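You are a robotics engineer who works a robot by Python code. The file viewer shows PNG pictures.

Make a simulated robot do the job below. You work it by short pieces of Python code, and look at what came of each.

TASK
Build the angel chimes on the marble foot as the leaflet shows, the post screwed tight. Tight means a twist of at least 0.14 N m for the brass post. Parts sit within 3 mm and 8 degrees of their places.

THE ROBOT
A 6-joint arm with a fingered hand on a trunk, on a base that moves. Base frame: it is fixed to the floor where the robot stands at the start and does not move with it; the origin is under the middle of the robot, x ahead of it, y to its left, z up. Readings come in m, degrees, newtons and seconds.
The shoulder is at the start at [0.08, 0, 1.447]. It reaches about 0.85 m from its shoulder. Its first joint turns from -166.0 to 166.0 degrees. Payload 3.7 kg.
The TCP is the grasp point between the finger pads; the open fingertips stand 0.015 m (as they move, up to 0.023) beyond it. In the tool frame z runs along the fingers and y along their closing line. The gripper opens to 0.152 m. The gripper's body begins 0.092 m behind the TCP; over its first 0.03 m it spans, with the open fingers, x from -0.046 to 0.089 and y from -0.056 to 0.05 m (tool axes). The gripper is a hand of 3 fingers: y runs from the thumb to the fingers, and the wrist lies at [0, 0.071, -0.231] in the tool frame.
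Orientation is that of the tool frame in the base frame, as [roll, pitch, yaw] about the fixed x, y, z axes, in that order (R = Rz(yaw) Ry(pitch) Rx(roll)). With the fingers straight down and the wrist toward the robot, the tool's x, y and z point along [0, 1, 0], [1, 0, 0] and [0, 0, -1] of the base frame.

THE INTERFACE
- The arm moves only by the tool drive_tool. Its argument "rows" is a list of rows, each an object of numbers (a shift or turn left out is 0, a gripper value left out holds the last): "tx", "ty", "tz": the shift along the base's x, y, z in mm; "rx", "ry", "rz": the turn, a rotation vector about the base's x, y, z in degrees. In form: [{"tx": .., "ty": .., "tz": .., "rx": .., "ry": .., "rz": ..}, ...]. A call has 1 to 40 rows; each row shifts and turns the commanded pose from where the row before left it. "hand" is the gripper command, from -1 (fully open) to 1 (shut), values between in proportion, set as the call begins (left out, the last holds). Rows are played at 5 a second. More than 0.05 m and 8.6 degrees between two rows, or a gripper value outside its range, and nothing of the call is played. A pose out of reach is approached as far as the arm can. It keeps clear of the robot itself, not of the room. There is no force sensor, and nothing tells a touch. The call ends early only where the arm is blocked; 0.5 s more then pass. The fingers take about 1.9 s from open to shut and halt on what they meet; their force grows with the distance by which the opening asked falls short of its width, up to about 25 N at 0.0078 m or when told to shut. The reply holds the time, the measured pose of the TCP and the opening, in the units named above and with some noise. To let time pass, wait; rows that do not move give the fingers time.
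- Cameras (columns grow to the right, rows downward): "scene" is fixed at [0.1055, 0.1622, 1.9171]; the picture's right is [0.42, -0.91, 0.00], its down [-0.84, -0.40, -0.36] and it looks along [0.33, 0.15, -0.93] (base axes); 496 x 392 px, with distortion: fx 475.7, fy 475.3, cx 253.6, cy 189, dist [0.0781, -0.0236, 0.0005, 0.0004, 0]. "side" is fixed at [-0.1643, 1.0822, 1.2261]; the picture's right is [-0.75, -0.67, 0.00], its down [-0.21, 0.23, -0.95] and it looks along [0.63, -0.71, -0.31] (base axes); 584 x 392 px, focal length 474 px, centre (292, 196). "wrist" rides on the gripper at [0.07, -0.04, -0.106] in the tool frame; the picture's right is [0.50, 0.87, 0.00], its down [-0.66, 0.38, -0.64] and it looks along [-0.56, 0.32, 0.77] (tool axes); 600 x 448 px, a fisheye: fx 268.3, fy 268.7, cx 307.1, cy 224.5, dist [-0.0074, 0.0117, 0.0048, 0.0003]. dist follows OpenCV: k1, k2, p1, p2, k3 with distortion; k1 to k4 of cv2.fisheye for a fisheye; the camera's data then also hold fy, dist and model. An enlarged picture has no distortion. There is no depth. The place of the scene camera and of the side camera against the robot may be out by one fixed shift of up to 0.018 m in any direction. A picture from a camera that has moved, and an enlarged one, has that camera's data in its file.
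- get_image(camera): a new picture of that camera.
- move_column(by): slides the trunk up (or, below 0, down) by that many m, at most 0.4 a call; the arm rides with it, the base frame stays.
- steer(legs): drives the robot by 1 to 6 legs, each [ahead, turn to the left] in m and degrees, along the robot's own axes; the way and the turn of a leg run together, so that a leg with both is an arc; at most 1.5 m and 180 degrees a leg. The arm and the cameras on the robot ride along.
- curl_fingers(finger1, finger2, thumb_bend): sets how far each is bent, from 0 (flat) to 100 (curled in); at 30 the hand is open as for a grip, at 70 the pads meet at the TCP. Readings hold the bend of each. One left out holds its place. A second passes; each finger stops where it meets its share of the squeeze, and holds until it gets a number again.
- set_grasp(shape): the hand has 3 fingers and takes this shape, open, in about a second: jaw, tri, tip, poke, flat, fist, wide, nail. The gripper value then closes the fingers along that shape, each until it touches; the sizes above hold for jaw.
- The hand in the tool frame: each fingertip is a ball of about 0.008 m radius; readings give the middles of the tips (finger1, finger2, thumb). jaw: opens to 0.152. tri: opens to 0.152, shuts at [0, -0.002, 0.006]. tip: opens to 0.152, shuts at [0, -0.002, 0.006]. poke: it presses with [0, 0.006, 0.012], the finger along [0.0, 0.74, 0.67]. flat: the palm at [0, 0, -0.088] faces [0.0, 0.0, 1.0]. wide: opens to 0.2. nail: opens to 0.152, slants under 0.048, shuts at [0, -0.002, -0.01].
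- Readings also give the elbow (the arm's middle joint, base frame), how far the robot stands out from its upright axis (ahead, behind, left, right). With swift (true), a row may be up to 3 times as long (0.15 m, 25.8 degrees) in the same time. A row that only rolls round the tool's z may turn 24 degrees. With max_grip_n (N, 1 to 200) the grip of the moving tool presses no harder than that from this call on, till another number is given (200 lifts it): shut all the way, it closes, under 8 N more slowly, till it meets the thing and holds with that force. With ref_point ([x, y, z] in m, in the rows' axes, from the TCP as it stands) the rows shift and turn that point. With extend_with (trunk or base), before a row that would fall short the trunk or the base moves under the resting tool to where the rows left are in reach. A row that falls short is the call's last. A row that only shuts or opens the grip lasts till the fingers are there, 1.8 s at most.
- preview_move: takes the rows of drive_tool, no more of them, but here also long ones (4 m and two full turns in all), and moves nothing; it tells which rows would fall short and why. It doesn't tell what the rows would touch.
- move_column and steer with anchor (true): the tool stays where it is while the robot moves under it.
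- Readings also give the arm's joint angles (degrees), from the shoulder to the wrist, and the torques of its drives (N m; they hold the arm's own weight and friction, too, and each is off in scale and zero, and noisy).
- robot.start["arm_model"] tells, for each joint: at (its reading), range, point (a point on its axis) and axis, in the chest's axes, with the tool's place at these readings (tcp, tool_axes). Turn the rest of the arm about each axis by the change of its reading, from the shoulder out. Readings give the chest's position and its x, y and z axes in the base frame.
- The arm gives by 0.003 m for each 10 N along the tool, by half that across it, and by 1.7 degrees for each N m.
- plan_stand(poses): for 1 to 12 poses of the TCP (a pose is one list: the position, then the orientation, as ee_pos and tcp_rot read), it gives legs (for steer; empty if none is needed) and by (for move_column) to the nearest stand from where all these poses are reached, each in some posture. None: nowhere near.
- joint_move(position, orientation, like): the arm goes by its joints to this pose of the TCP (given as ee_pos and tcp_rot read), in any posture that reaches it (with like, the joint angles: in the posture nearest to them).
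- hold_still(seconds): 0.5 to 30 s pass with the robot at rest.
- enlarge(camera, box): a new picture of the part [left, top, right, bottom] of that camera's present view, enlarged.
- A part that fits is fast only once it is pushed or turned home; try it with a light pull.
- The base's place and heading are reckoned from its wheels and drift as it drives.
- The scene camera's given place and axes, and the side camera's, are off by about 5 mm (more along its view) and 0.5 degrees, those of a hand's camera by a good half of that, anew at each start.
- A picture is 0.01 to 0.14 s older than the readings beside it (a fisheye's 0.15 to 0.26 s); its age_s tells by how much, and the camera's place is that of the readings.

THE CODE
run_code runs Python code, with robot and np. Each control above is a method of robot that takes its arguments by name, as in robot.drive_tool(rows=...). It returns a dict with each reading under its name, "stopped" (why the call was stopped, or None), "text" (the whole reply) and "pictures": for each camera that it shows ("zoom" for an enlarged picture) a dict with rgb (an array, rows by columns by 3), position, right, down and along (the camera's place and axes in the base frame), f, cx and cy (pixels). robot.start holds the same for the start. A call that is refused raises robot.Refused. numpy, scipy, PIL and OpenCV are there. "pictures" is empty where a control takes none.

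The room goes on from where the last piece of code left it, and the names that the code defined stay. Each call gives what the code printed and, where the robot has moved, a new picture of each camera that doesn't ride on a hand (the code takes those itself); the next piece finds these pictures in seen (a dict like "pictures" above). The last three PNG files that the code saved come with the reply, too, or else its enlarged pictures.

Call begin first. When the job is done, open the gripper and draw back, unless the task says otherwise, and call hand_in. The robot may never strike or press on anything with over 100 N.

Request:
begin()

```text
The code runs in /workdir/runs/start0.
clock: 0.0
ee_pos: [0.517, -0.1327, 0.9246]
tcp_rot: [-180.0, 0.0, 90.0]
gripper_width: 0.1519
shape: jaw
bend: [30.0, 30.0, 30.0]
fingertips: [[0.0729, 0.0417, 0.0066], [-0.0732, 0.0427, 0.0051], [-0.0001, -0.0839, 0.0063]]
joint angles: [14.7, 48.9, 0.0, 26.8, -10.3, -114.4, -15.6]
joint torques: [1.24, 11.88, -2.21, 2.27, -0.19, -0.56, 0.02]
elbow: [0.3525, -0.0746, 1.2486]
trunk travel left (down, up): [-0.807, 0.033]
robot x, y, heading: [-0.0001, 0.0026, -0.1]
stands out: [0.645, 0.268, 0.304, 0.304]
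chest position: [0.0003, 0.0013, 1.4519]
chest axes: [[1.0, 0.0, 0.0], [0.0, 1.0, 0.0], [0.0, 0.0, 1.0]]
at 0 s; pictures: scene, side
```

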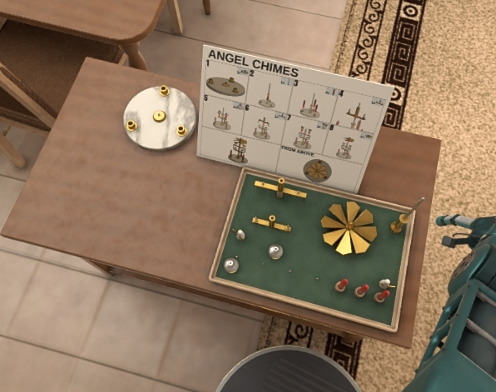

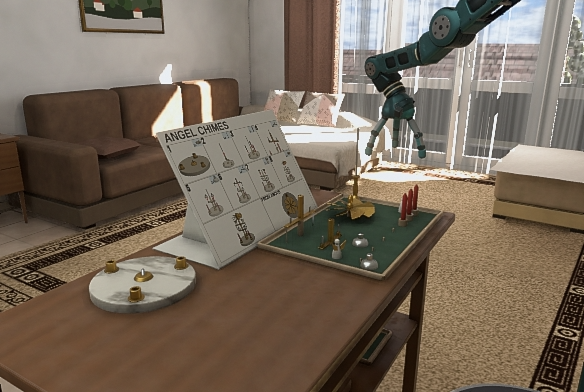

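```python
from PIL import Image
import cv2, json
def save(p,name,scale=1):
    im=Image.fromarray(p['rgb'] if isinstance(p,dict) else p)
    if scale!=1: im=im.resize((int(im.width*scale),int(im.height*scale)),Image.LANCZOS)
    im.save(name)
r=robot.enlarge(camera='scene',box=[190,35,400,200])
print(r['text']); print(r['pictures']['zoom']['rgb'].shape)
save(r['pictures']['zoom'],'a.png')
r=robot.enlarge(camera='scene',box=[200,160,440,340])
save(r['pictures']['zoom'],'b.png')
r=robot.enlarge(camera='side',box=[150,110,330,280])
save(r['pictures']['zoom'],'c.png')
print(robot.start.keys())
print(robot.start['arm_model'])
```

```text
2.37 times; it has an f, cx and cy of its own
(388, 496, 3)
dict_keys(['stopped', 'text', 'clock', 'ee_pos', 'tcp_rot', 'gripper_width', 'shape', 'bend', 'fingertips', 'joint angles', 'joint torques', 'elbow', 'trunk travel left (down, up)', 'robot x, y, heading', 'stands out', 'chest position', 'chest axes', 'pictures', 'arm_model'])
{'at': [14.69, 48.87, 0.0, 26.83, -10.3, -114.4, -15.65], 'range': [[-164.0, 164.0], [-66.0, 124.0], [0.0, 0.0], [2.0, 147.0], [-164.0, 164.0], [-115.0, 55.0], [-172.0, 172.0]], 'point': [[0.0799, 0.0, 0.0936], [0.0799, 0.0, -0.0046], [0.1545, -0.0196, -0.072], [0.3509, -0.0711, -0.2027], [0.4211, -0.0894, -0.2574], [0.5879, -0.1332, -0.3013], [0.5429, -0.1332, -0.3549]], 'axis': [[0.0, 0.0, -1.0], [-0.2536, -0.9673, 0.0], [0.0, 0.0, 0.0], [-0.2536, -0.9673, 0.0], [0.9374, -0.2457, -0.2469], [-0.2068, -0.9629, 0.1733], [-0.6425, 0.0001, -0.7663]], 'slides': [False, False, False, False, False, False, False], 'tcp': [0.5172, -0.1332, -0.5319], 'tool_axes': [[0.0001, 1.0, 0.0], [1.0, -0.0001, 0.0004], [0.0004, 0.0, -1.0]]}
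at 0 s; pictures: a.png, b.png, c.png
```

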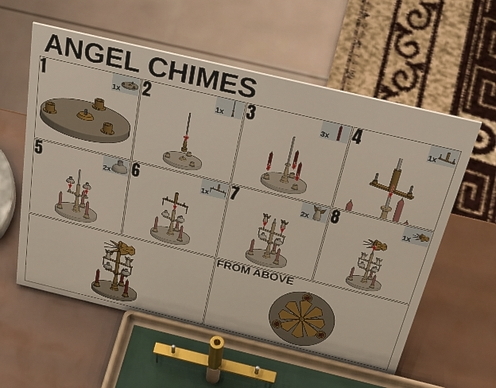

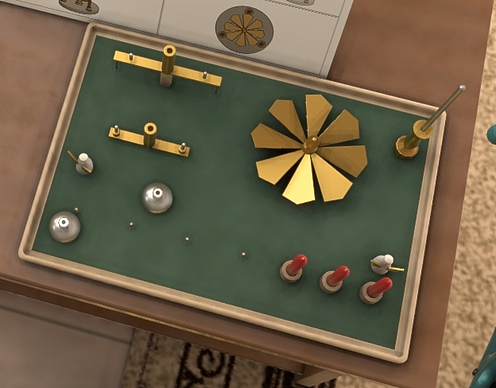

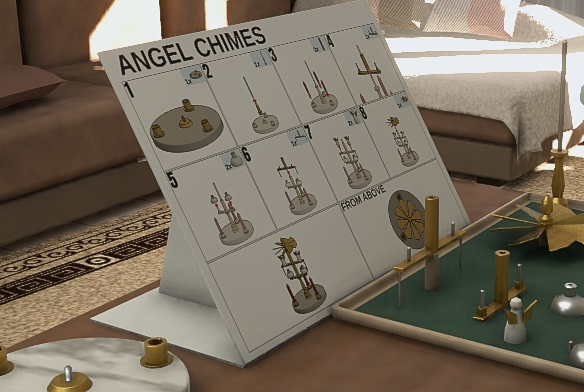

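```python
def zoom(cam,box):
    return robot.enlarge(camera=cam,box=[int(b) for b in box])['pictures']['zoom']
def tile(ims,ncol,name,scale=1):
    ims=[i['rgb'] if isinstance(i,dict) else i for i in ims]
    h=max(i.shape[0] for i in ims); w=max(i.shape[1] for i in ims)
    nr=(len(ims)+ncol-1)//ncol
    T=np.zeros((nr*h,ncol*w,3),np.uint8)
    for k,i in enumerate(ims):
        T[(k//ncol)*h:(k//ncol)*h+i.shape[0],(k%ncol)*w:(k%ncol)*w+i.shape[1]]=i
    save(T,name,scale)
cs=[(226,80),(268,90),(312,100),(355,108),(222,116),(262,126),(303,135),(345,144),(238,150),(316,168)]
Z=[zoom('scene',[c[0]-41,c[1]-32,c[0]+41,c[1]+32]) for c in cs]
tile(Z[:4],2,'a.png',1.4);tile(Z[4:8],2,'b.png',1.4);tile(Z[8:],2,'c.png',1.5)
```

```text
at 0 s; pictures: a.png, b.png, c.png
```

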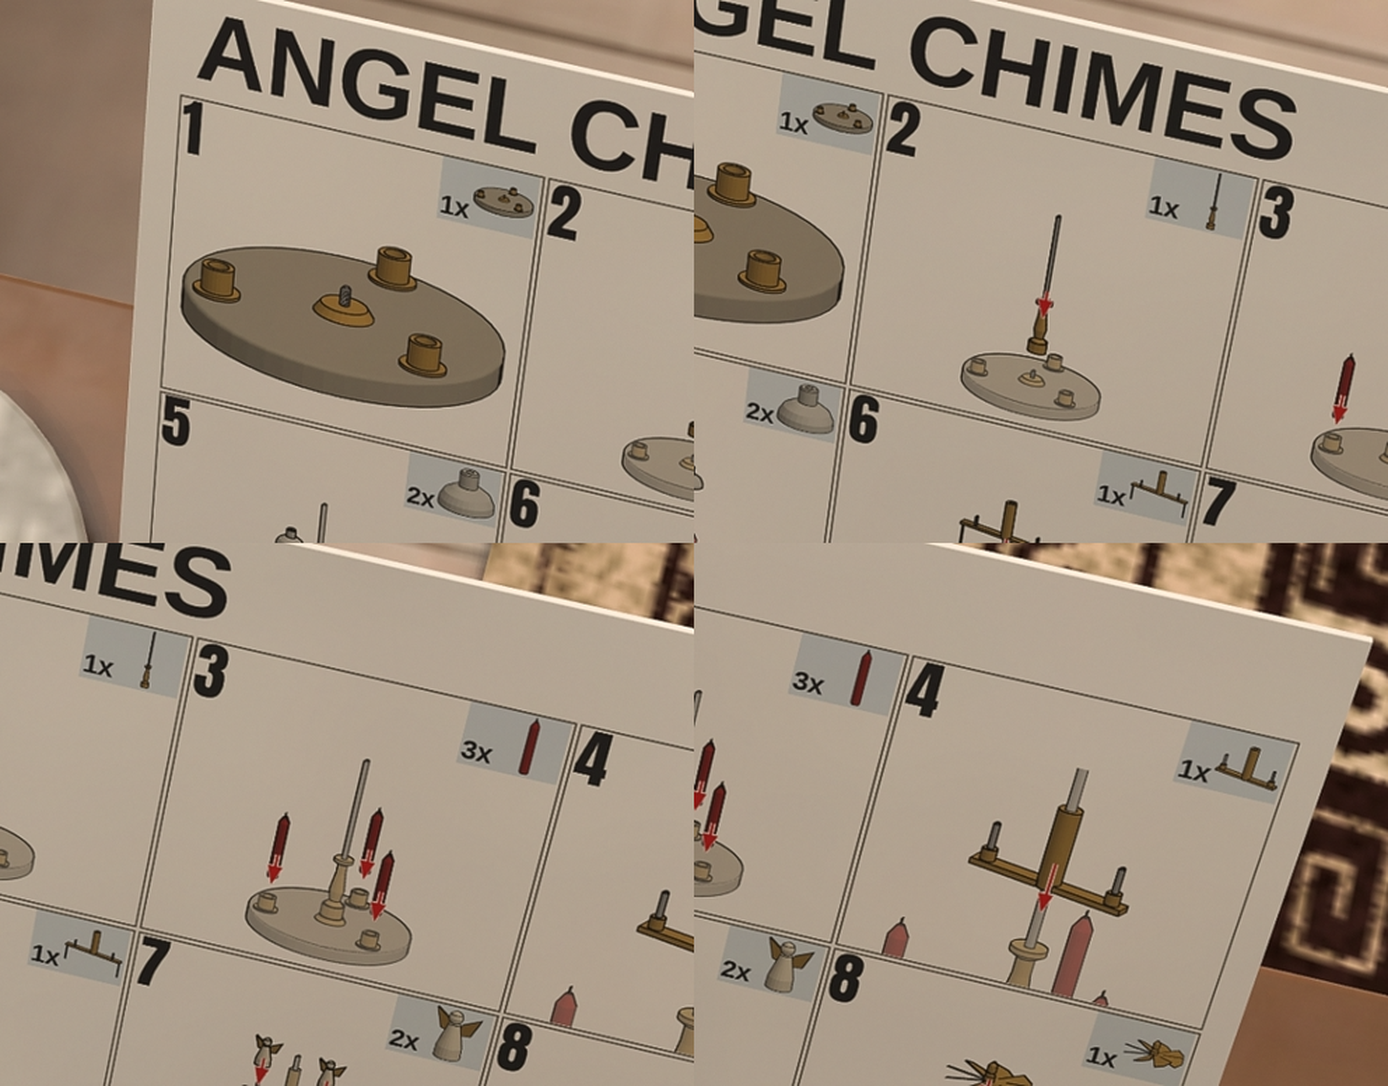

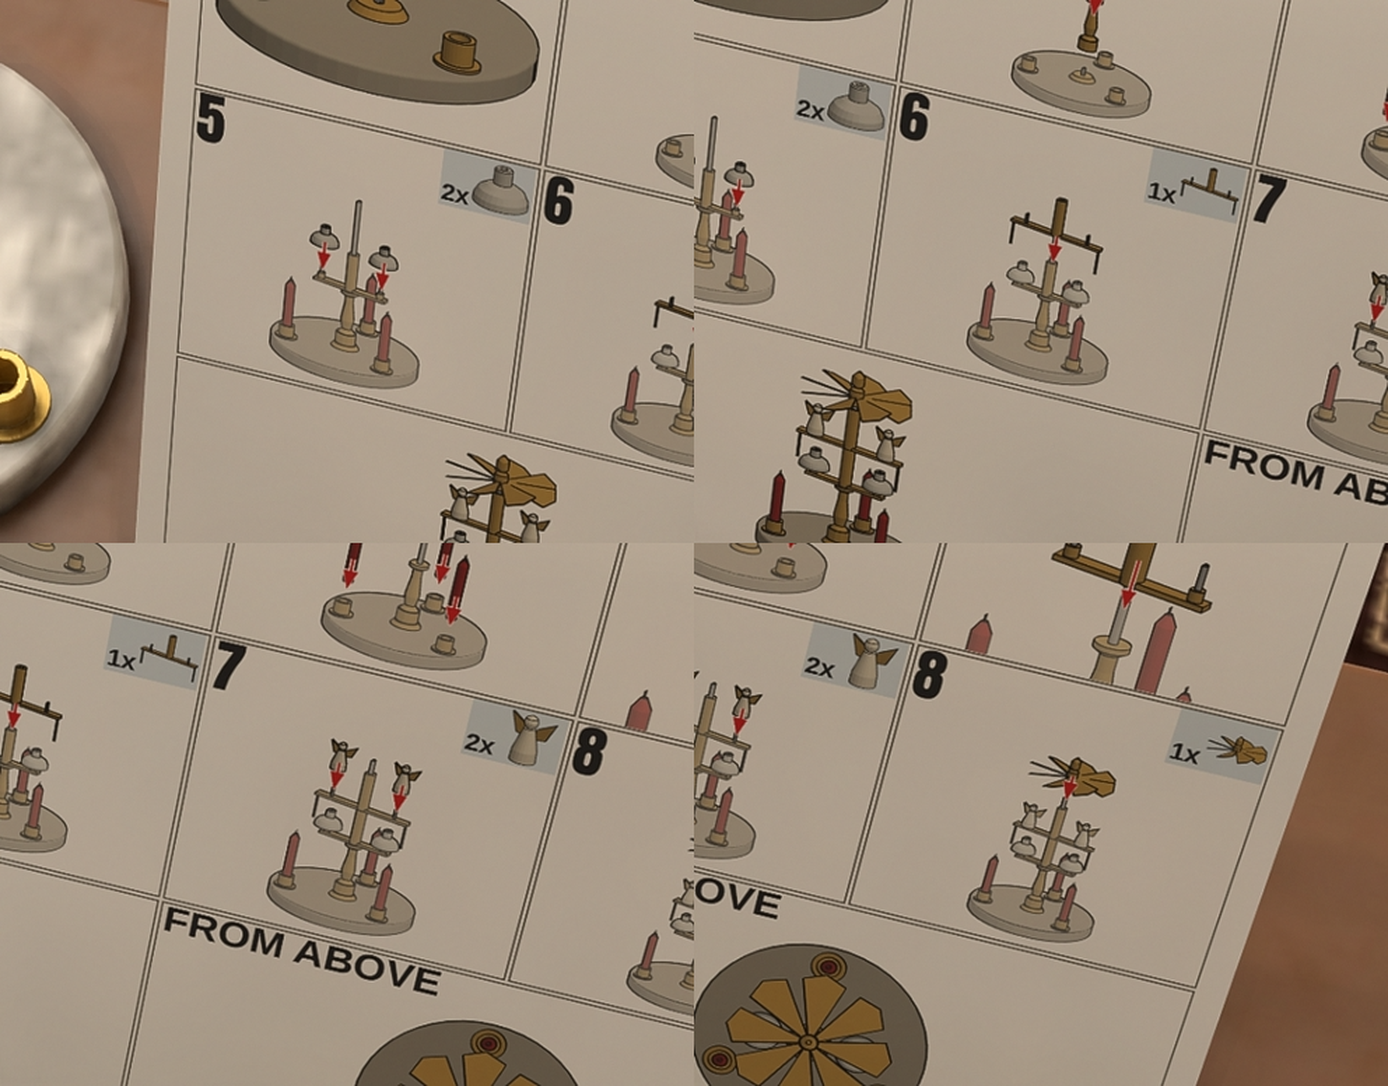

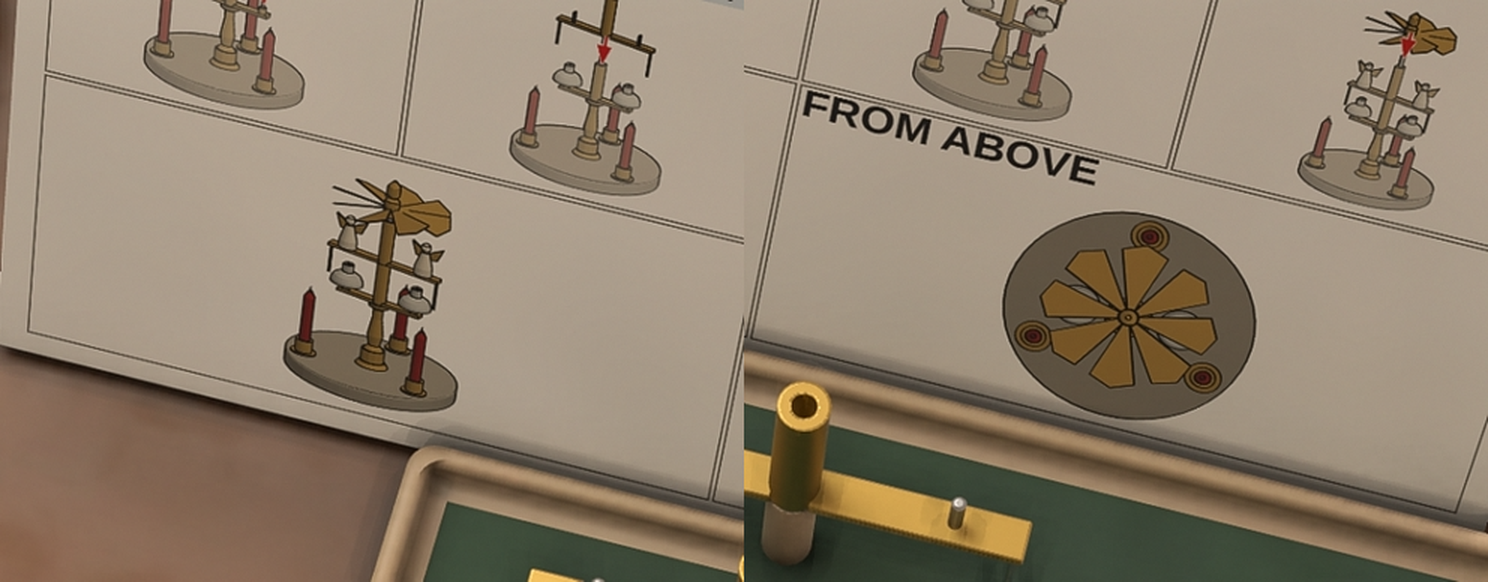

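```python
def zc(cam,c,k=6):
    W,H={'scene':(496,392),'side':(584,392),'wrist':(600,448)}[cam]
    w=W/k/2;h=H/k/2
    c=(min(max(c[0],w),W-w),min(max(c[1],h),H-h))
    return zoom(cam,[round(c[0]-w),round(c[1]-h),round(c[0]+w),round(c[1]+h)])
Zs=[zc('scene',c) for c in [(160,118),(278,205),(252,252),(350,228),(400,215),(365,288)]]
tile(Zs,3,'a.png',1.2)
Zd=[zc('side',c) for c in [(143,280),(315,230),(360,250),(355,200),(355,150),(410,205)]]
tile(Zd,3,'b.png',1.1)
w=robot.get_image(camera='wrist'); print(w['text'])
save(w['pictures']['wrist'],'c.png',1.5)
print({k:v for k,v in w['pictures']['wrist'].items() if k!='rgb'})
print({k:v for k,v in Zs[0].items() if k!='rgb'})
print({k:v for k,v in robot.start['pictures']['scene'].items() if k!='rgb'})
```

```text
taken
{'position': array([ 0.4764, -0.0623,  1.0329]), 'right': array([ 8.654e-01,  5.012e-01, -5.000e-04]), 'down': array([ 0.3843, -0.6628,  0.6426]), 'along': array([ 0.3218, -0.5563, -0.7662]), 'f': 268.3, 'cx': 307.1, 'cy': 224.5, 'fy': 268.7, 'dist': array([-0.0074,  0.0117,  0.0048,  0.0003]), 'model': 'fisheye', 'age_s': 0.221}
{'position': array([0.1055, 0.1622, 1.9171]), 'right': array([ 0.4248, -0.9053,  0.    ]), 'down': array([-0.8444, -0.3962, -0.3605]), 'along': array([ 0.3263,  0.1531, -0.9328]), 'f': 2801.8, 'cx': 796.0, 'cy': 610.3, 'age_s': 0.091}
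{'position': array([0.1055, 0.1622, 1.9171]), 'right': array([ 0.4248, -0.9053,  0.    ]), 'down': array([-0.8444, -0.3962, -0.3605]), 'along': array([ 0.3263,  0.1531, -0.9328]), 'f': 475.7, 'cx': 253.6, 'cy': 189.0, 'fy': 475.3, 'dist': array([ 0.0781, -0.0236,  0.0005,  0.0004,  0.    ]), 'model': 'radial', 'age_s': 0.091}
at 0 s; pictures: a.png, b.png, c.png
```

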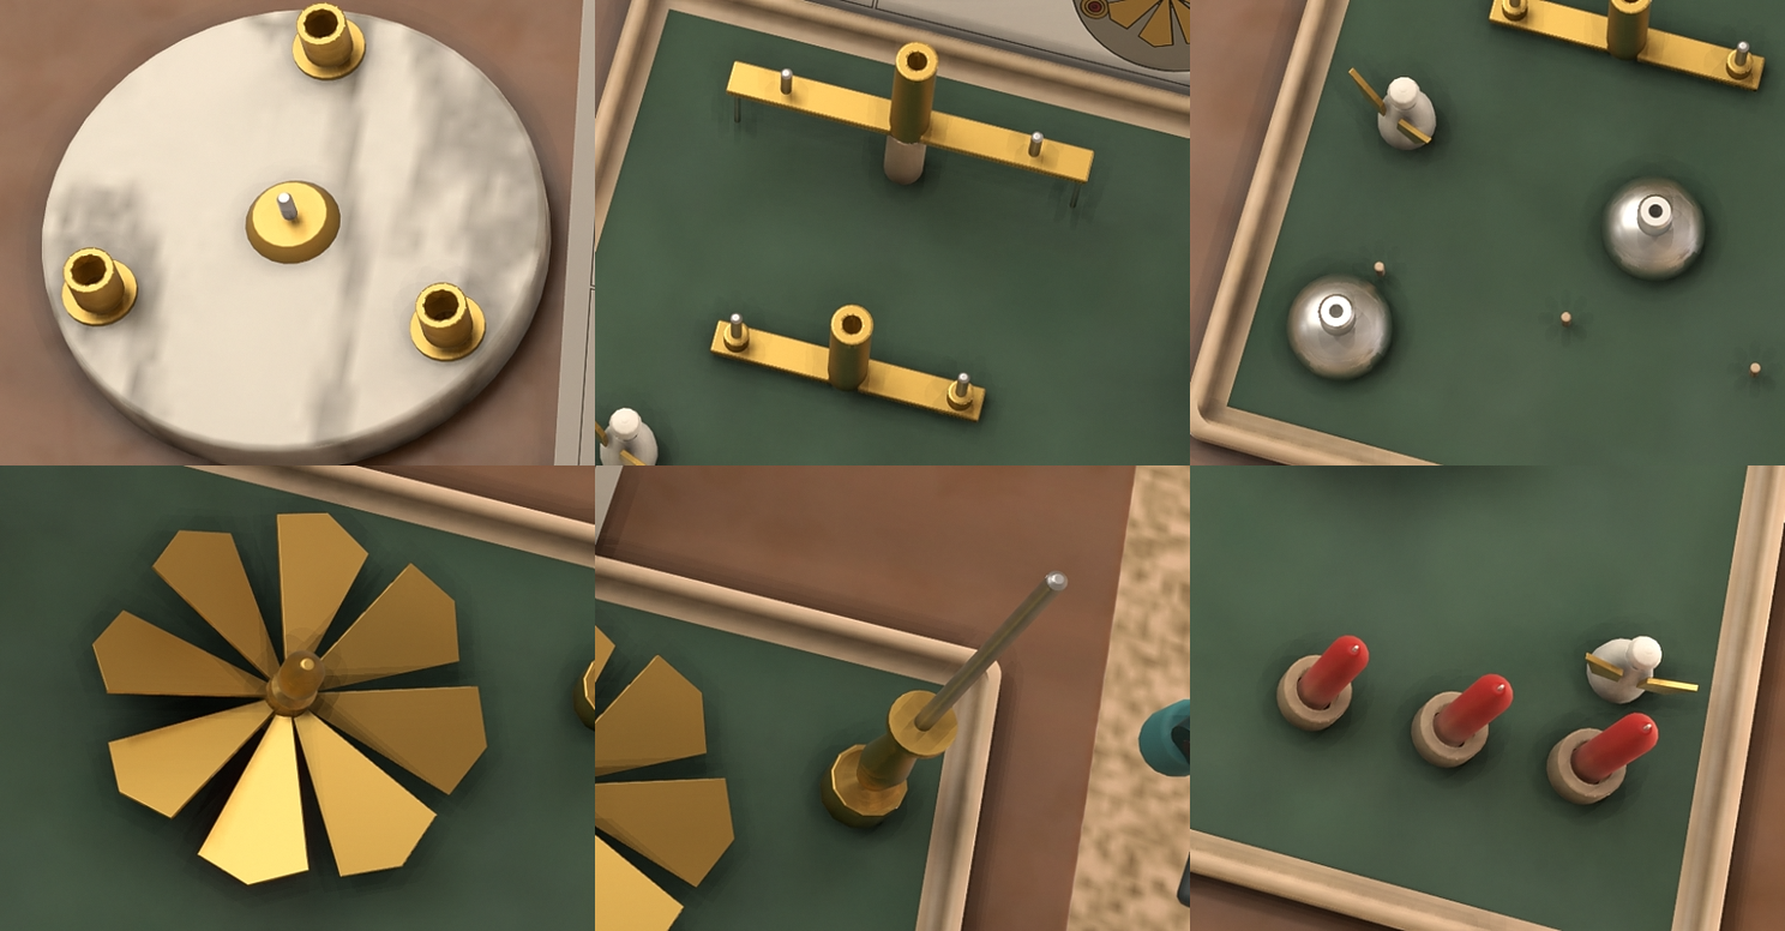

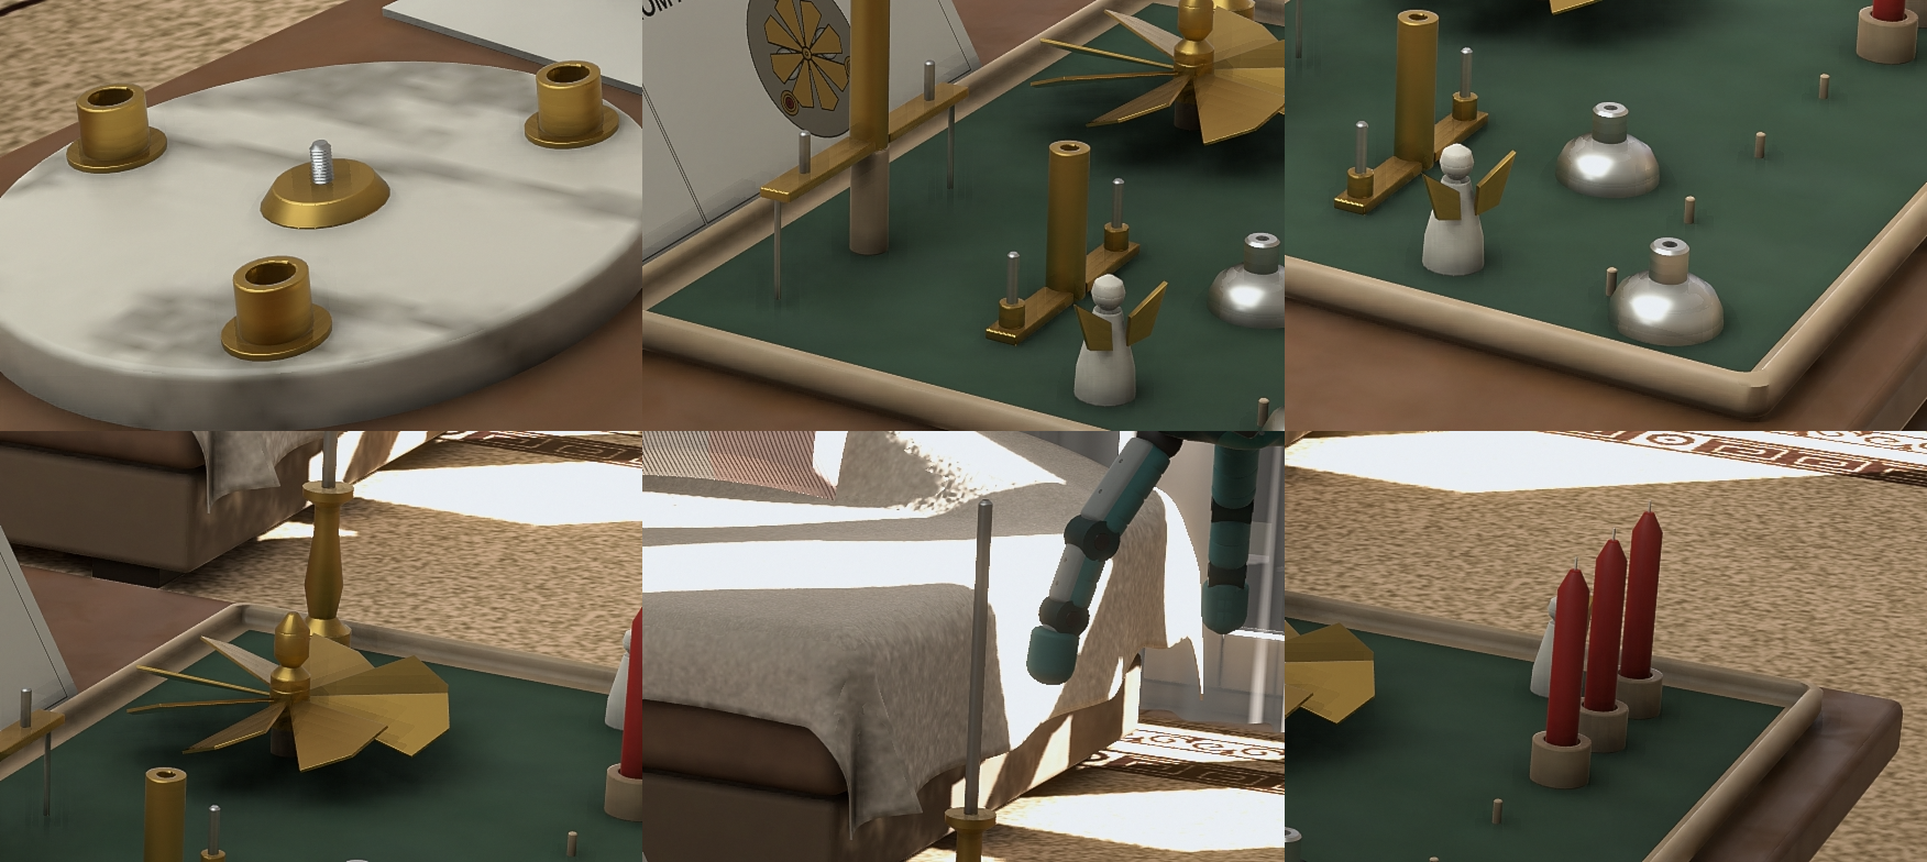

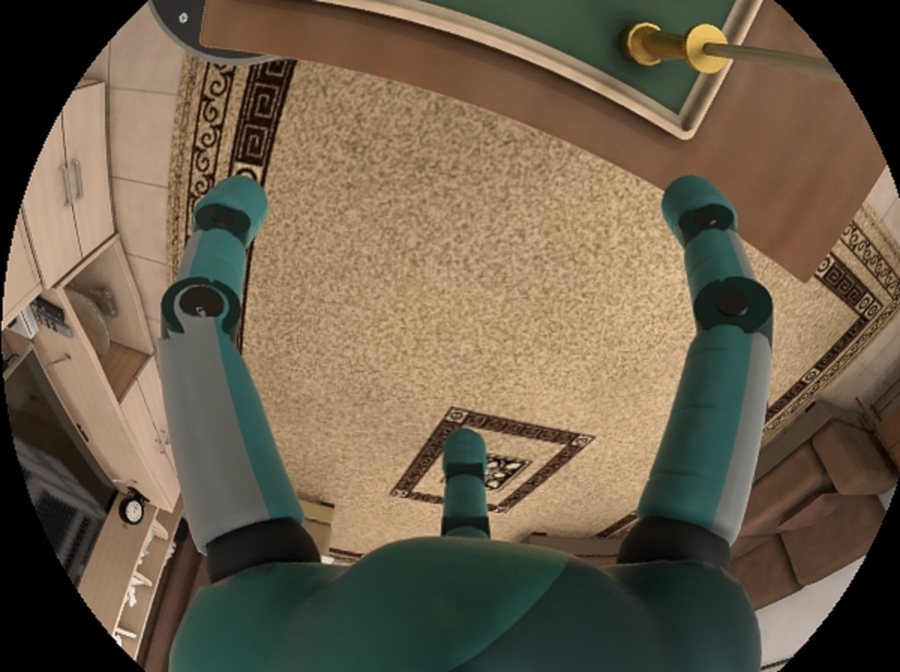

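```python
from scipy.spatial.transform import Rotation as Rot
from scipy.optimize import least_squares
np.set_printoptions(precision=4,suppress=True,linewidth=150)
def ray(p,u,v):
    m=p.get('model')
    fx=p['f'];fy=p.get('fy',fx)
    if m=='fisheye':
        K=np.array([[fx,0,p['cx']],[0,fy,p['cy']],[0,0,1.]])
        x,y=cv2.fisheye.undistortPoints(np.array([[[u,v]]],float),K,np.array(p['dist'],float))[0,0]
    elif m=='radial':
        K=np.array([[fx,0,p['cx']],[0,fy,p['cy']],[0,0,1.]])
        x,y=cv2.undistortPoints(np.array([[[u,v]]],float),K,np.array(p['dist'],float))[0,0]
    else:
        x=(u-p['cx'])/fx;y=(v-p['cy'])/fy
    d=x*np.array(p['right'])+y*np.array(p['down'])+np.array(p['along'])
    return np.array(p['position'],float),d/np.linalg.norm(d)
def proj(p,X):
    d=np.array(X,float)-p['position']
    c=np.array([d@p['right'],d@p['down'],d@p['along']])
    m=p.get('model');fx=p['f'];fy=p.get('fy',fx)
    if m=='fisheye':
        r=np.hypot(c[0],c[1]);th=np.arctan2(r,c[2]);k=p['dist']
        td=th*(1+k[0]*th**2+k[1]*th**4+k[2]*th**6+k[3]*th**8)
        return np.array([p['cx']+fx*td*c[0]/max(r,1e-9),p['cy']+fy*td*c[1]/max(r,1e-9)])
    x,y=c[0]/c[2],c[1]/c[2]
    if m=='radial':
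        k=p['dist'];r2=x*x+y*y;s=1+k[0]*r2+k[1]*r2*r2+k[4]*r2**3
        x,y=x*s+2*k[2]*x*y+k[3]*(r2+2*x*x),y*s+k[2]*(r2+2*y*y)+2*k[3]*x*y
    return np.array([p['cx']+fx*x,p['cy']+fy*y])
def tri(rays):
    A=np.zeros((3,3));b=np.zeros(3)
    for o,d in rays:
        M=np.eye(3)-np.outer(d,d);A+=M;b+=M@o
    X=np.linalg.solve(A,b)
    return X,np.array([np.linalg.norm(np.cross(X-o,d)) for o,d in rays])
def onz(r,z):
    o,d=r;return o+d*(z-o[2])/d[2]
def tray_(Z,ncol,scale,u,v):
    h=max(i['rgb'].shape[0] for i in Z);w=max(i['rgb'].shape[1] for i in Z)
    u=(u+.5)/scale-.5;v=(v+.5)/scale-.5
    k=int(v//h)*ncol+int(u//w)
    return ray(Z[k],u%w,v%h)
pts={'stud':((285,199),(321,143)),'cupA':((321,21),(110,97)),'cupB':((91,268),(271,271)),'cupC':((441,304),(567,73)),
'lowtop':((851,324),(1069,148)),'lowpinL':((737,318),(1013,254)),'lowpinR':((963,377),(1118,181)),
'uppinL':((786,73),(805,133)),'uppinR':((1036,137),(930,63)),
'bell1':((1655,211),(1610,108)),'bell2':((1336,311),(1669,244)),'angel1':((1403,90),(1456,147)),
'fantop':((307,663),(293,613)),'posttop':((1057,579),(985,501)),'collar':((922,723),(329,487)),
'c1':((1356,647),(1577,568)),'c2':((1501,688),(1614,539)),'c3':((1647,727),(1650,511)),
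'peg1':((1379,266),(1611,269)),'peg2':((1566,317),(1689,198)),'peg3':((1755,368),(1760,133))}
P0={}
for k,(a,b) in pts.items():
    X,e=tri([tray_(Zs,3,1.2,*a),tray_(Zd,3,1.1,*b)]);P0[k]=X;print(k,X,e*1000)
```

```text
stud [0.5808 0.6636 0.8173] [4.1537 4.1537]
cupA [0.6544 0.6892 0.8174] [4.0097 4.0097]
cupB [0.5241 0.7139 0.8177] [3.7247 3.7247]
cupC [0.566  0.5891 0.8179] [3.8132 3.8132]
lowtop [0.4367 0.2697 0.842 ] [3.3332 3.3332]
lowpinL [0.43   0.3087 0.8163] [3.4395 3.4395]
lowpinR [0.4438 0.2298 0.8162] [3.5315 3.5315]
uppinL [0.5085 0.3271 0.8456] [3.3553 3.3553]
uppinR [0.5239 0.2399 0.8451] [3.5929 3.5929]
bell1 [0.3795 0.2332 0.8126] [3.5212 3.5212]
bell2 [0.3031 0.3148 0.8132] [3.1402 3.1402]
angel1 [0.3776 0.3258 0.828 ] [3.5567 3.5567]
fantop [0.5037 0.0966 0.8453] [3.7222 3.7222]
posttop [ 0.5576 -0.0061  1.0023] [3.8579 3.8579]
collar [ 0.5578 -0.0069  0.866 ] [4.1201 4.1201]
c1 [0.3658 0.0618 0.8718] [3.0521 3.0521]
c2 [0.3737 0.0169 0.8712] [3.6735 3.6735]
c3 [ 0.3817 -0.0278  0.8711] [3.757 3.757]
peg1 [0.3263 0.3109 0.7958] [3.2726 3.2726]
peg2 [0.3378 0.2464 0.7955] [3.6168 3.6168]
peg3 [0.3492 0.1819 0.7955] [3.8218 3.8218]
at 0 s; pictures: none, as the robot has not moved
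```

```python
import time
AM=robot.start['arm_model']
q0=np.array(AM['at']);RNG=np.array(AM['range']);PT=np.array(AM['point']);AX=np.array(AM['axis'])
JI=[0,1,3,4,5,6]
T0=np.eye(4);T0[:3,:3]=np.array(AM['tool_axes']).T;T0[:3,3]=AM['tcp']
def rotm(a,t):
    a=a/np.linalg.norm(a);K=np.array([[0,-a[2],a[1]],[a[2],0,-a[0]],[-a[1],a[0],0]])
    return np.eye(3)+np.sin(t)*K+(1-np.cos(t))*K@K
def fk(q,full=False):
    T=np.eye(4);ax=[];pt=[]
    for j in JI:
        ax.append(T[:3,:3]@AX[j]);pt.append(T[:3,:3]@PT[j]+T[:3,3])
        R=rotm(AX[j],np.radians(q[j]-q0[j]));M=np.eye(4);M[:3,:3]=R;M[:3,3]=PT[j]-R@PT[j];T=T@M
    T=T@T0
    return (T,np.array(ax),np.array(pt)) if full else T
def ik(p,R,qs,it=40):
    q=np.array(qs,float)
    for i in range(it):
        T,ax,pt=fk(q,True)
        e=np.r_[p-T[:3,3],Rot.from_matrix(R@T[:3,:3].T).as_rotvec()*0.25]
        if np.linalg.norm(e)<1e-5:return q,True
        J=np.vstack([np.cross(ax,T[:3,3]-pt).T,ax.T*0.25])
        dq=np.linalg.solve(J.T@J+1e-5*np.eye(6),J.T@e)
        n=np.abs(dq).max()
        if n>0.4:dq*=0.4/n
        q[JI]+=np.degrees(dq);q=np.clip(q,RNG[:,0],RNG[:,1])
    return q,np.linalg.norm(e)<3e-4
def Rdown(yaw): return Rot.from_euler('xyz',[180,0,yaw],degrees=True).as_matrix()
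S=robot.start['pictures']['scene'];D=robot.start['pictures']['side']
for nm,uv in {'tabNL':(1,236),'tabNR':(412,347),'tabFL':(86,57),'tabFR':(441,140)}.items(): print(nm,onz(ray(S,*uv),0.778))
for nm,uv in {'trayNL':(210,279),'trayNR':(397,331),'trayFL':(244,166),'trayFR':(414,208),'leafBL':(197,156),'leafBR':(357,193)}.items(): print(nm,onz(ray(S,*uv),0.79))
print('leafTL',tri([ray(S,203,45),ray(D,156,135)]),'leafTR',tri([ray(S,392,86),ray(D,266,110)]))
# yaw ranges
for dz in [-0.6,-0.5,-0.4,-0.3,-0.2]:
  for r in [0.3,0.4,0.5,0.55,0.6,0.65]:
    p=np.array([0.08+r,0,dz]);s=''
    for yaw in range(-180,180,15):
        ok=False
        for qs in ([0,50,0,40,0,-90,0],[0,30,0,60,0,-20,160],[0,30,0,60,0,-20,-160],[0,30,0,60,60,-60,90],[0,30,0,60,-60,-60,-90]):
            q,ok=ik(p,Rdown(yaw),qs,25)
            if ok:break
        s+='#' if ok else '.'
    print(dz,r,s)
```

```text
tabNL [0.1329 0.8523 0.778 ]
tabNR [ 0.3108 -0.1338  0.778 ]
tabFL [0.6655 0.9494 0.778 ]
tabFR [ 0.8399 -0.0397  0.778 ]
trayNL [0.2499 0.3436 0.79  ]
trayNR [ 0.3266 -0.0904  0.79  ]
trayFL [0.547  0.3968 0.79  ]
trayFR [ 0.623  -0.0343  0.79  ]
leafBL [0.5207 0.52   0.79  ]
leafBR [0.6008 0.1065 0.79  ]
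leafTL (array([0.6738, 0.5533, 1.0458]), array([0.0026, 0.0026])) leafTR (array([0.7571, 0.1441, 1.0446]), array([0.0089, 0.0089]))
-0.6 0.3 ######.#######.........#
-0.6 0.4 ######.#################
-0.6 0.5 ..####.####.............
-0.6 0.55 .....#.#................
-0.6 0.6 ........................
-0.6 0.65 ........................
-0.5 0.3 .#####.#####............
-0.5 0.4 ######.######...........
-0.5 0.5 ######.########.......##
-0.5 0.55 .#####.#####............
-0.5 0.6 ....##.##...............
-0.5 0.65 ........................
-0.4 0.3 ...###.###..............
-0.4 0.4 ..####.####.............
-0.4 0.5 ######.######...........
-0.4 0.55 ######.#######.........#
-0.4 0.6 ..####.####.............
-0.4 0.65 .....#.#................
-0.3 0.3 ........................
-0.3 0.4 ........................
-0.3 0.5 ..####.####.............
-0.3 0.55 .#####.#####............
-0.3 0.6 .#####.#####............
-0.3 0.65 ...###.###..............
-0.2 0.3 ........................
-0.2 0.4 ........................
-0.2 0.5 ........................
-0.2 0.55 ..####.####.............
-0.2 0.6 ######.######...........
-0.2 0.65 ...###.###..............
at 0 s; pictures: none, as the robot has not moved
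```

```python
z1=zoom('side',[330,200,584,392]);z2=zoom('scene',[0,200,248,392]);z3=zoom('scene',[180,240,440,392]);z4=zoom('scene',[0,0,248,196])
tile([z1,z2,z3,z4],2,'a.png',1.3)
foot=[0.581,0.664]
for yaw in [-135,-45,0,90]:
    r=robot.plan_stand(poses=[[0.581,0.664,0.89,180,0,yaw]]);print(yaw,r['text'])
r=robot.plan_stand(poses=[[0.581,0.664,0.89,180,0,y] for y in (-70,-45,-20,0)]);print(r['text'])
r=robot.plan_stand(poses=[[0.581,0.664,0.89,180,0,-45],[0.558,-0.006,0.89,180,0,-135]]);print(r['text'])
```

```text
-135 legs: [[0.0, -83.7], [-0.6792, 0.0], [0.0, 83.7]]
by: -0.3
-45 legs: [[0.0, -90.0], [-0.3, 0.0], [0.0, 90.0]]
by: -0.3
0 legs: [[0.0, -90.0], [-0.3, 0.0], [0.0, 105.0]]
by: -0.3
90 legs: None
by: None
legs: None
by: None
legs: [[0.0, -90.0], [-0.3, 0.0], [0.0, 90.0]]
by: -0.3
at 0 s; pictures: scene, side, a.png
```

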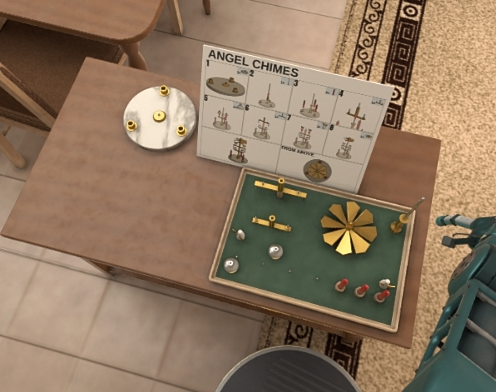

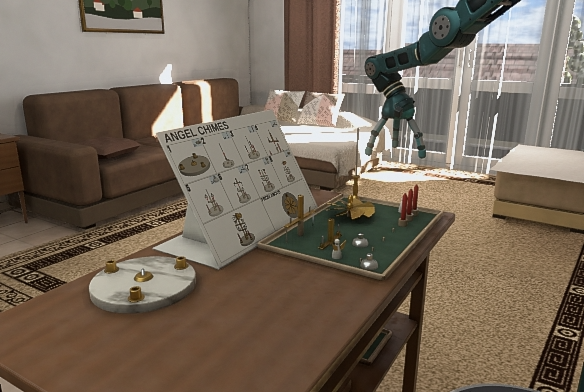

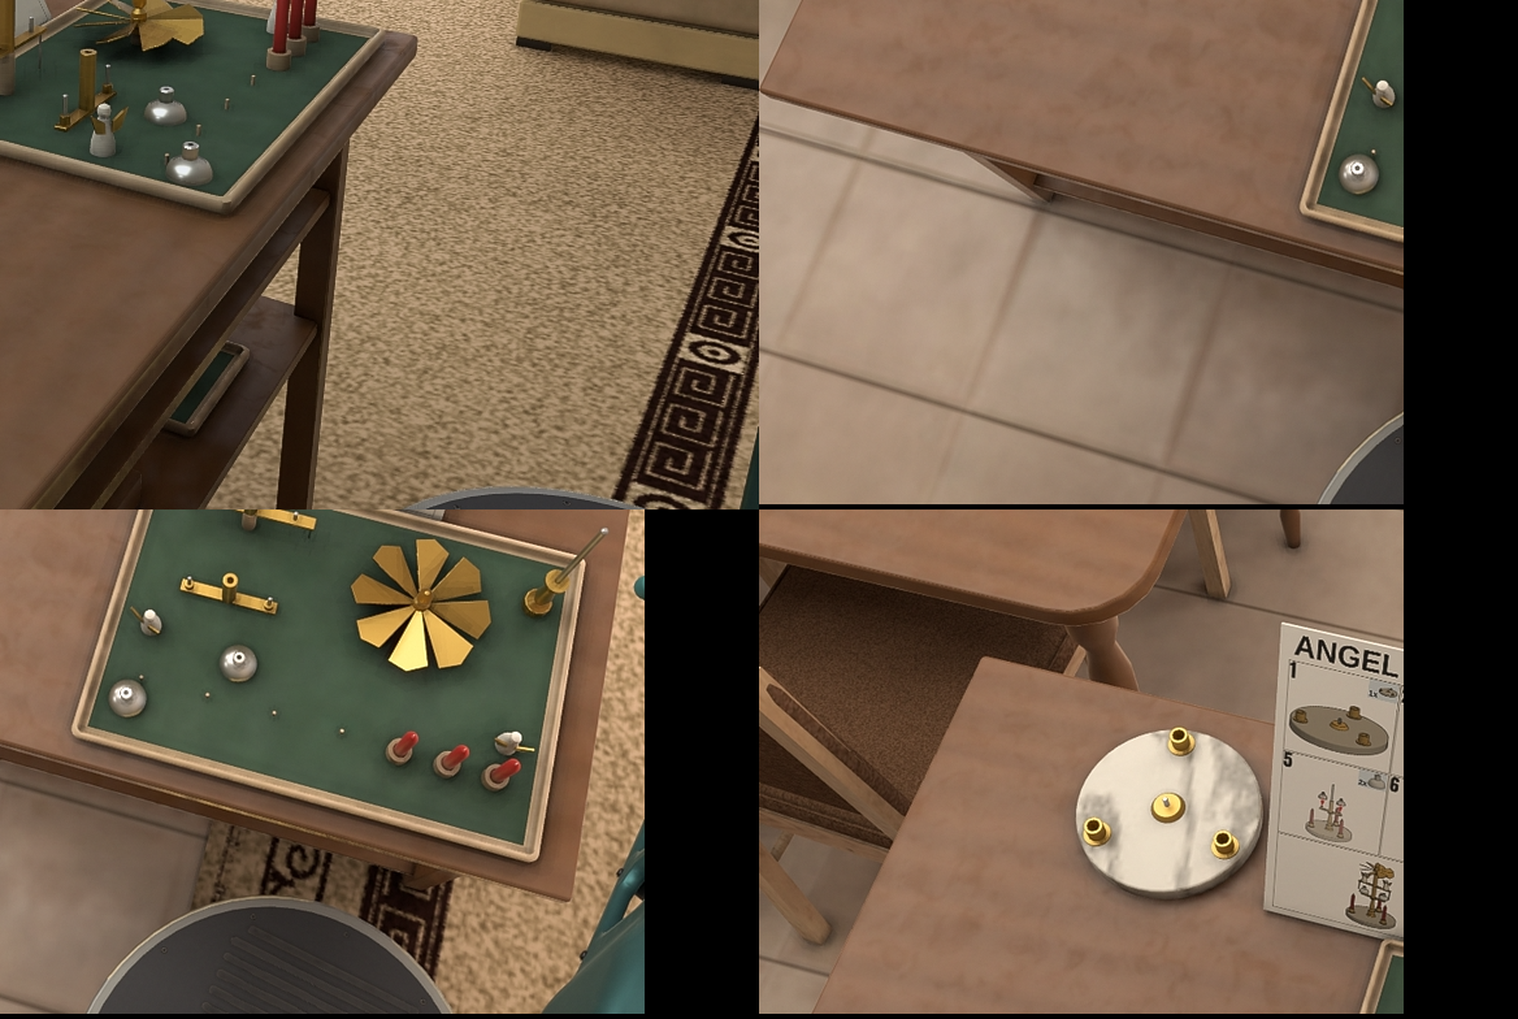

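```python
ZZ=[z1,z2,z3,z4]
def ab(X): 
    d=np.array(X[:2])-[0.133,0.852];return np.array([d@[0.984,0.178],d@[-0.178,0.984]])
rr=lambda u,v:tray_(ZZ,2,1.3,u,v)
print('legNL',ab(onz(rr(1051,201),0)),'legNR',ab(onz(rr(425,893),0)))
rim=[rr(*p) for p in [(87,1010),(120,958),(180,914),(270,897),(350,912),(410,955),(450,1008),(1320,500),(1400,414),(410,505),(470,492),(540,488),(610,502)]]
for z in [0.15,0.2,0.25,0.3,0.35,0.4,0.45]:
    print(z,np.array([np.hypot(*onz(r,z)[:2]) for r in rim]))
# shelf corner in the side picture
o,d=rr(315,325)
for z in [0.3,0.35,0.4,0.45,0.5]:print(z,ab(onz((o,d),z)))
print([ab(onz(rr(*p),0.4)) for p in [(1040,190),(1400,287)]])
```

```text
legNL [ 0.0612 -0.0381] legNR [ 0.0489 -1.0037]
0.15 [0.2593 0.2604 0.2586 0.2587 0.2718 0.279  0.2856 0.2571 0.2544 0.3619 0.377  0.396  0.398 ]
0.2 [0.2566 0.2583 0.2567 0.2558 0.2669 0.272  0.2768 0.2545 0.2527 0.3113 0.3176 0.33   0.3292]
0.25 [0.2539 0.2562 0.2548 0.253  0.262  0.2651 0.2681 0.252  0.2509 0.2665 0.2615 0.2652 0.2605]
0.3 [0.2513 0.2542 0.2529 0.2502 0.2572 0.2583 0.2595 0.2494 0.2492 0.2308 0.2115 0.2028 0.1923]
0.35 [0.2487 0.2521 0.251  0.2474 0.2525 0.2516 0.251  0.2469 0.2475 0.209  0.1728 0.1461 0.1252]
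0.4 [0.2461 0.2501 0.2492 0.2447 0.2479 0.2451 0.2427 0.2445 0.2458 0.2056 0.1543 0.1045 0.063 ]
0.45 [0.2436 0.248  0.2473 0.2421 0.2434 0.2388 0.2346 0.2421 0.244  0.2213 0.163  0.0995 0.0429]
0.3 [ 0.126  -1.1675]
0.35 [ 0.1056 -1.0894]
0.4 [ 0.0852 -1.0113]
0.45 [ 0.0648 -0.9332]
0.5 [ 0.0444 -0.855 ]
[array([ 0.0263, -0.1531]), array([ 0.0274, -0.604 ])]
at 0 s; pictures: none, as the robot has not moved
```

```python
ST={'r':robot.start}
def upd(r):
    if r.get('ee_pos') is not None: ST['r']=r
    if r.get('stopped'): print('STOPPED:',r['stopped'])
    return r
def pose(r=None):
    r=r or ST['r'];return np.array(r['ee_pos']),Rot.from_euler('xyz',r['tcp_rot'],degrees=True).as_matrix()
def show(r=None):
    r=r or ST['r'];print('t',r['clock'],'p',r['ee_pos'],'rot',r['tcp_rot'],'w',r['gripper_width'],'q',r['joint angles'],'chest',r['chest position'],'base',r['robot x, y, heading'])
def mkrows(dp,rv,step=0.03,astep=7.5):
    dp=np.array(dp,float);rv=np.array(rv,float)
    n=int(max(1,np.ceil(np.linalg.norm(dp)/step-1e-9),np.ceil(np.linalg.norm(rv)/astep-1e-9)))
    return [dict(tx=dp[0]*1000/n,ty=dp[1]*1000/n,tz=dp[2]*1000/n,rx=rv[0]/n,ry=rv[1]/n,rz=rv[2]/n) for i in range(n)]
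def rel(dp=(0,0,0),rv=(0,0,0),step=0.03,astep=7.5,**kw):
    rows=mkrows(dp,rv,step,astep)
    for i in range(0,len(rows),40):
        r=upd(robot.drive_tool(rows=rows[i:i+40],**kw))
        if r['stopped']:break
    return r
print(robot.preview_move(rows=mkrows([0,-0.1,0],[0,0,0])+mkrows([0,0,0],[0,0,-120]))['text'])
print(robot.preview_move(rows=mkrows([-0.06,-0.1,0],[0,0,0])+mkrows([0,0,0],[0,0,-120]))['text'])
```

```text
would fall short: row 2, 3, 4, 5 (row 2: the arm is stretched; short by 0.024 m and 0.0 degrees; another posture of the arm reaches the last pose; with extend_with the robot looks for a place from which the rows are in reach)
fingertips at the last pose, as now bent (base frame): [[0.561, -0.306, 0.917], [0.434, -0.233, 0.917], [0.56, -0.161, 0.917]]
would fall short: row 1, 2, 3 (row 1: joint 5 at its end (1 is at the shoulder); short by 0.02 m and 0.0 degrees; another posture of the arm reaches the last pose; with extend_with the robot looks for a place from which the rows are in reach)
fingertips at the last pose, as now bent (base frame): [[0.501, -0.306, 0.917], [0.374, -0.233, 0.917], [0.5, -0.161, 0.917]]
at 0 s; pictures: scene, side
```

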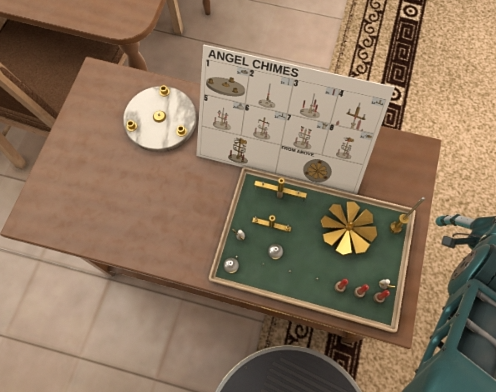

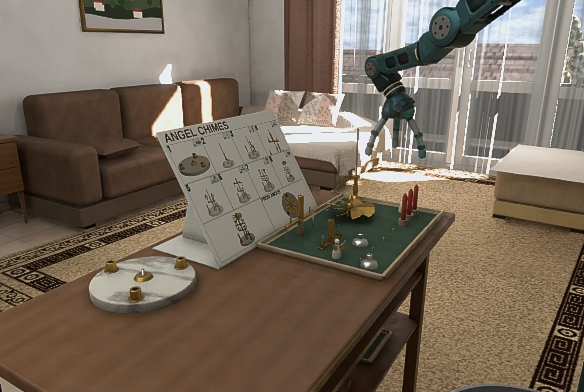

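```python
def chestT(r=None):
    r=r or ST['r'];return np.array(r['chest position']),np.array(r['chest axes']).T
def simrows(rows,r=None,verbose=False):
    r=r or ST['r'];p,R=pose(r);c,C=chestT(r);q=np.array(r['joint angles'],float)
    Tq=fk(q);off=C.T@(p-c)-Tq[:3,3]
    out=[]
    for i,w in enumerate(rows):
        p=p+np.array([w.get(k,0) for k in('tx','ty','tz')])/1000
        R=Rot.from_rotvec(np.radians([w.get(k,0) for k in('rx','ry','rz')])).as_matrix()@R
        q,ok=ik(C.T@(p-c)-off,C.T@R,q)
        out.append((ok,q.copy()))
        if verbose:print(i,ok,q.round(0))
    return out
rows=mkrows([-0.049,-0.109,0],[0,0,-20],step=0.02)+mkrows([0,0,0],[0,0,-130])
o=simrows(rows,verbose=True)
print(robot.preview_move(rows=rows)['text'])
```

```text
0 False [  17.   48.    0.   29.  -10. -115.  -15.]
1 False [  20.   47.    0.   30.   -9. -115.  -14.]
2 False [  23.   47.    0.   30.   -9. -115.  -14.]
3 False [  25.   48.    0.   30.   -8. -115.  -13.]
4 False [  28.   49.    0.   27.   -8. -115.  -12.]
5 True [  30.   50.    0.   24.   -7. -113.  -11.]
6 True [  31.   52.    0.   21.   -3. -112.   -4.]
7 True [  32.   52.    0.   21.    1. -112.    2.]
8 True [  33.   51.    0.   23.    6. -113.    9.]
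9 True [  34.   49.    0.   26.   10. -114.   16.]
10 True [  35.   48.    0.   30.   15. -115.   23.]
11 True [  36.   46.    0.   33.   19. -115.   30.]
12 True [  37.   44.    0.   37.   23. -114.   37.]
13 True [  38.   42.    0.   41.   27. -113.   44.]
14 True [  38.   40.    0.   45.   30. -112.   51.]
15 True [  39.   38.    0.   49.   33. -110.   58.]
16 True [  40.   36.    0.   53.   36. -108.   65.]
17 True [  40.   34.    0.   57.   38. -105.   72.]
18 True [  40.   32.    0.   60.   39. -102.   79.]
19 True [ 41.  30.   0.  64.  40. -99.  85.]
20 True [ 41.  28.   0.  67.  40. -95.  91.]
21 True [ 41.  26.   0.  70.  40. -92.  98.]
22 True [ 41.  25.   0.  73.  39. -88. 104.]
23 True [ 40.  23.   0.  76.  37. -84. 111.]
would fall short: row 2 (row 2: joint 5 at its end (1 is at the shoulder); short by 0.01 m and 2.0 degrees; another posture of the arm reaches the last pose; with extend_with the robot looks for a place from which the rows are in reach)
fingertips at the last pose, as now bent (base frame): [[0.469, -0.327, 0.917], [0.396, -0.2, 0.917], [0.542, -0.201, 0.917]]
at 0 s; pictures: scene, side
```

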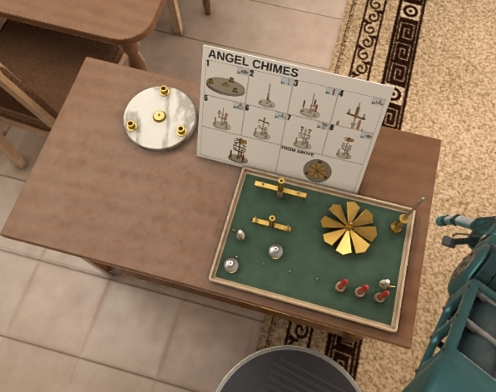

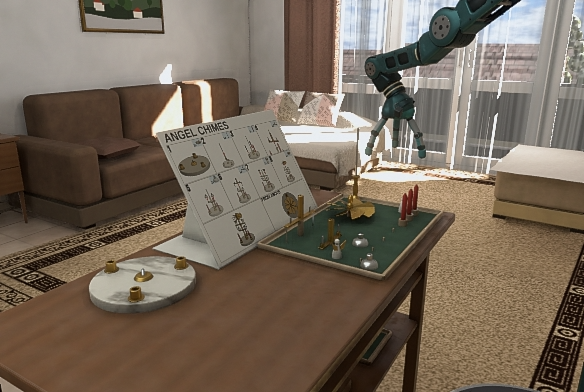

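```python
def worldfk(q,r=None):
    c,C=chestT(r);T=fk(q);return c+C@T[:3,3],C@T[:3,:3]
def jrows(qs,r=None,step=0.03,astep=7.0):
    r=r or ST['r'];q=np.array(r['joint angles'],float);rows=[];path=[]
    for qt in qs:
        qt=np.array(qt,float);n=1
        while True:
            Ps=[worldfk(q+(qt-q)*i/n,r) for i in range(n+1)]
            d=[(b[0]-a[0],np.degrees(Rot.from_matrix(b[1]@a[1].T).as_rotvec())) for a,b in zip(Ps[:-1],Ps[1:])]
            if max(np.linalg.norm(x[0]) for x in d)<=step and max(np.linalg.norm(x[1]) for x in d)<=astep and np.abs(qt-q).max()/n<=12:break
            n+=1
        rows+=[dict(tx=a[0]*1000,ty=a[1]*1000,tz=a[2]*1000,rx=b[0],ry=b[1],rz=b[2]) for a,b in d];path+=Ps[1:];q=qt
    return rows,path
def play(rows,**kw):
    for i in range(0,len(rows),40):
        r=upd(robot.drive_tool(rows=rows[i:i+40],**kw))
        if r['stopped']:break
    return r
rows,path=jrows([[35,48,0,27,-8,-110,-15],[45,25,0,70,37,-84,111]])
for p,R in path[::2]:print(p,Rot.from_matrix(R).as_euler('xyz',degrees=True))
print(robot.preview_move(rows=rows)['text'])
r=play(rows);show()
def wimg(): return robot.get_image(camera='wrist')['pictures']['wrist']
save(wimg(),'a.png',1.7)
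```

```text
[ 0.5111 -0.1569  0.9181] [179.2897  -0.1415  86.516 ]
[ 0.4939 -0.2054  0.9141] [177.9147  -0.4893  79.6435]
[ 0.4712 -0.2521  0.9102] [176.5397  -0.8383  72.7544]
[ 0.4623 -0.2832  0.9049] [173.2973   0.7644  63.4991]
[ 0.468  -0.2992  0.9003] [168.3212   2.9652  51.2594]
[ 0.4697 -0.3128  0.8977] [163.956    3.4632  38.4389]
[ 0.4679 -0.3229  0.8964] [160.7049   2.5614  25.3195]
[ 0.4634 -0.3289  0.8958] [158.9589   0.7388  12.0786]
[ 0.4574 -0.3303  0.8954] [158.9336  -1.4089  -1.2188]
[ 0.4511 -0.3268  0.8954] [160.6451  -3.237  -14.5554]
[ 0.4458 -0.3185  0.8959] [163.9012  -4.1228 -27.8633]
[ 0.4424 -0.306   0.8977] [168.311   -3.5409 -40.9523]
[ 0.4417 -0.2898  0.9016] [173.3413  -1.1381 -53.5139]
[ 0.4442 -0.2709  0.9085] [178.4301   3.2243 -65.2112]
every row is in reach
fingertips at the last pose, as now bent (base frame): [[0.437, -0.356, 0.902], [0.376, -0.223, 0.91], [0.521, -0.237, 0.903]]
t 5.9 p [0.4445, -0.2717, 0.9145] rot [178.6, 3.1, -65.2] w 0.1519 q [44.9, 25.1, 0.0, 70.3, 37.0, -84.2, 111.3] chest [-0.0001, 0.0014, 1.4519] base [-0.0001, 0.0026, -0.1]
at 6 s; pictures: scene, side, a.png
```

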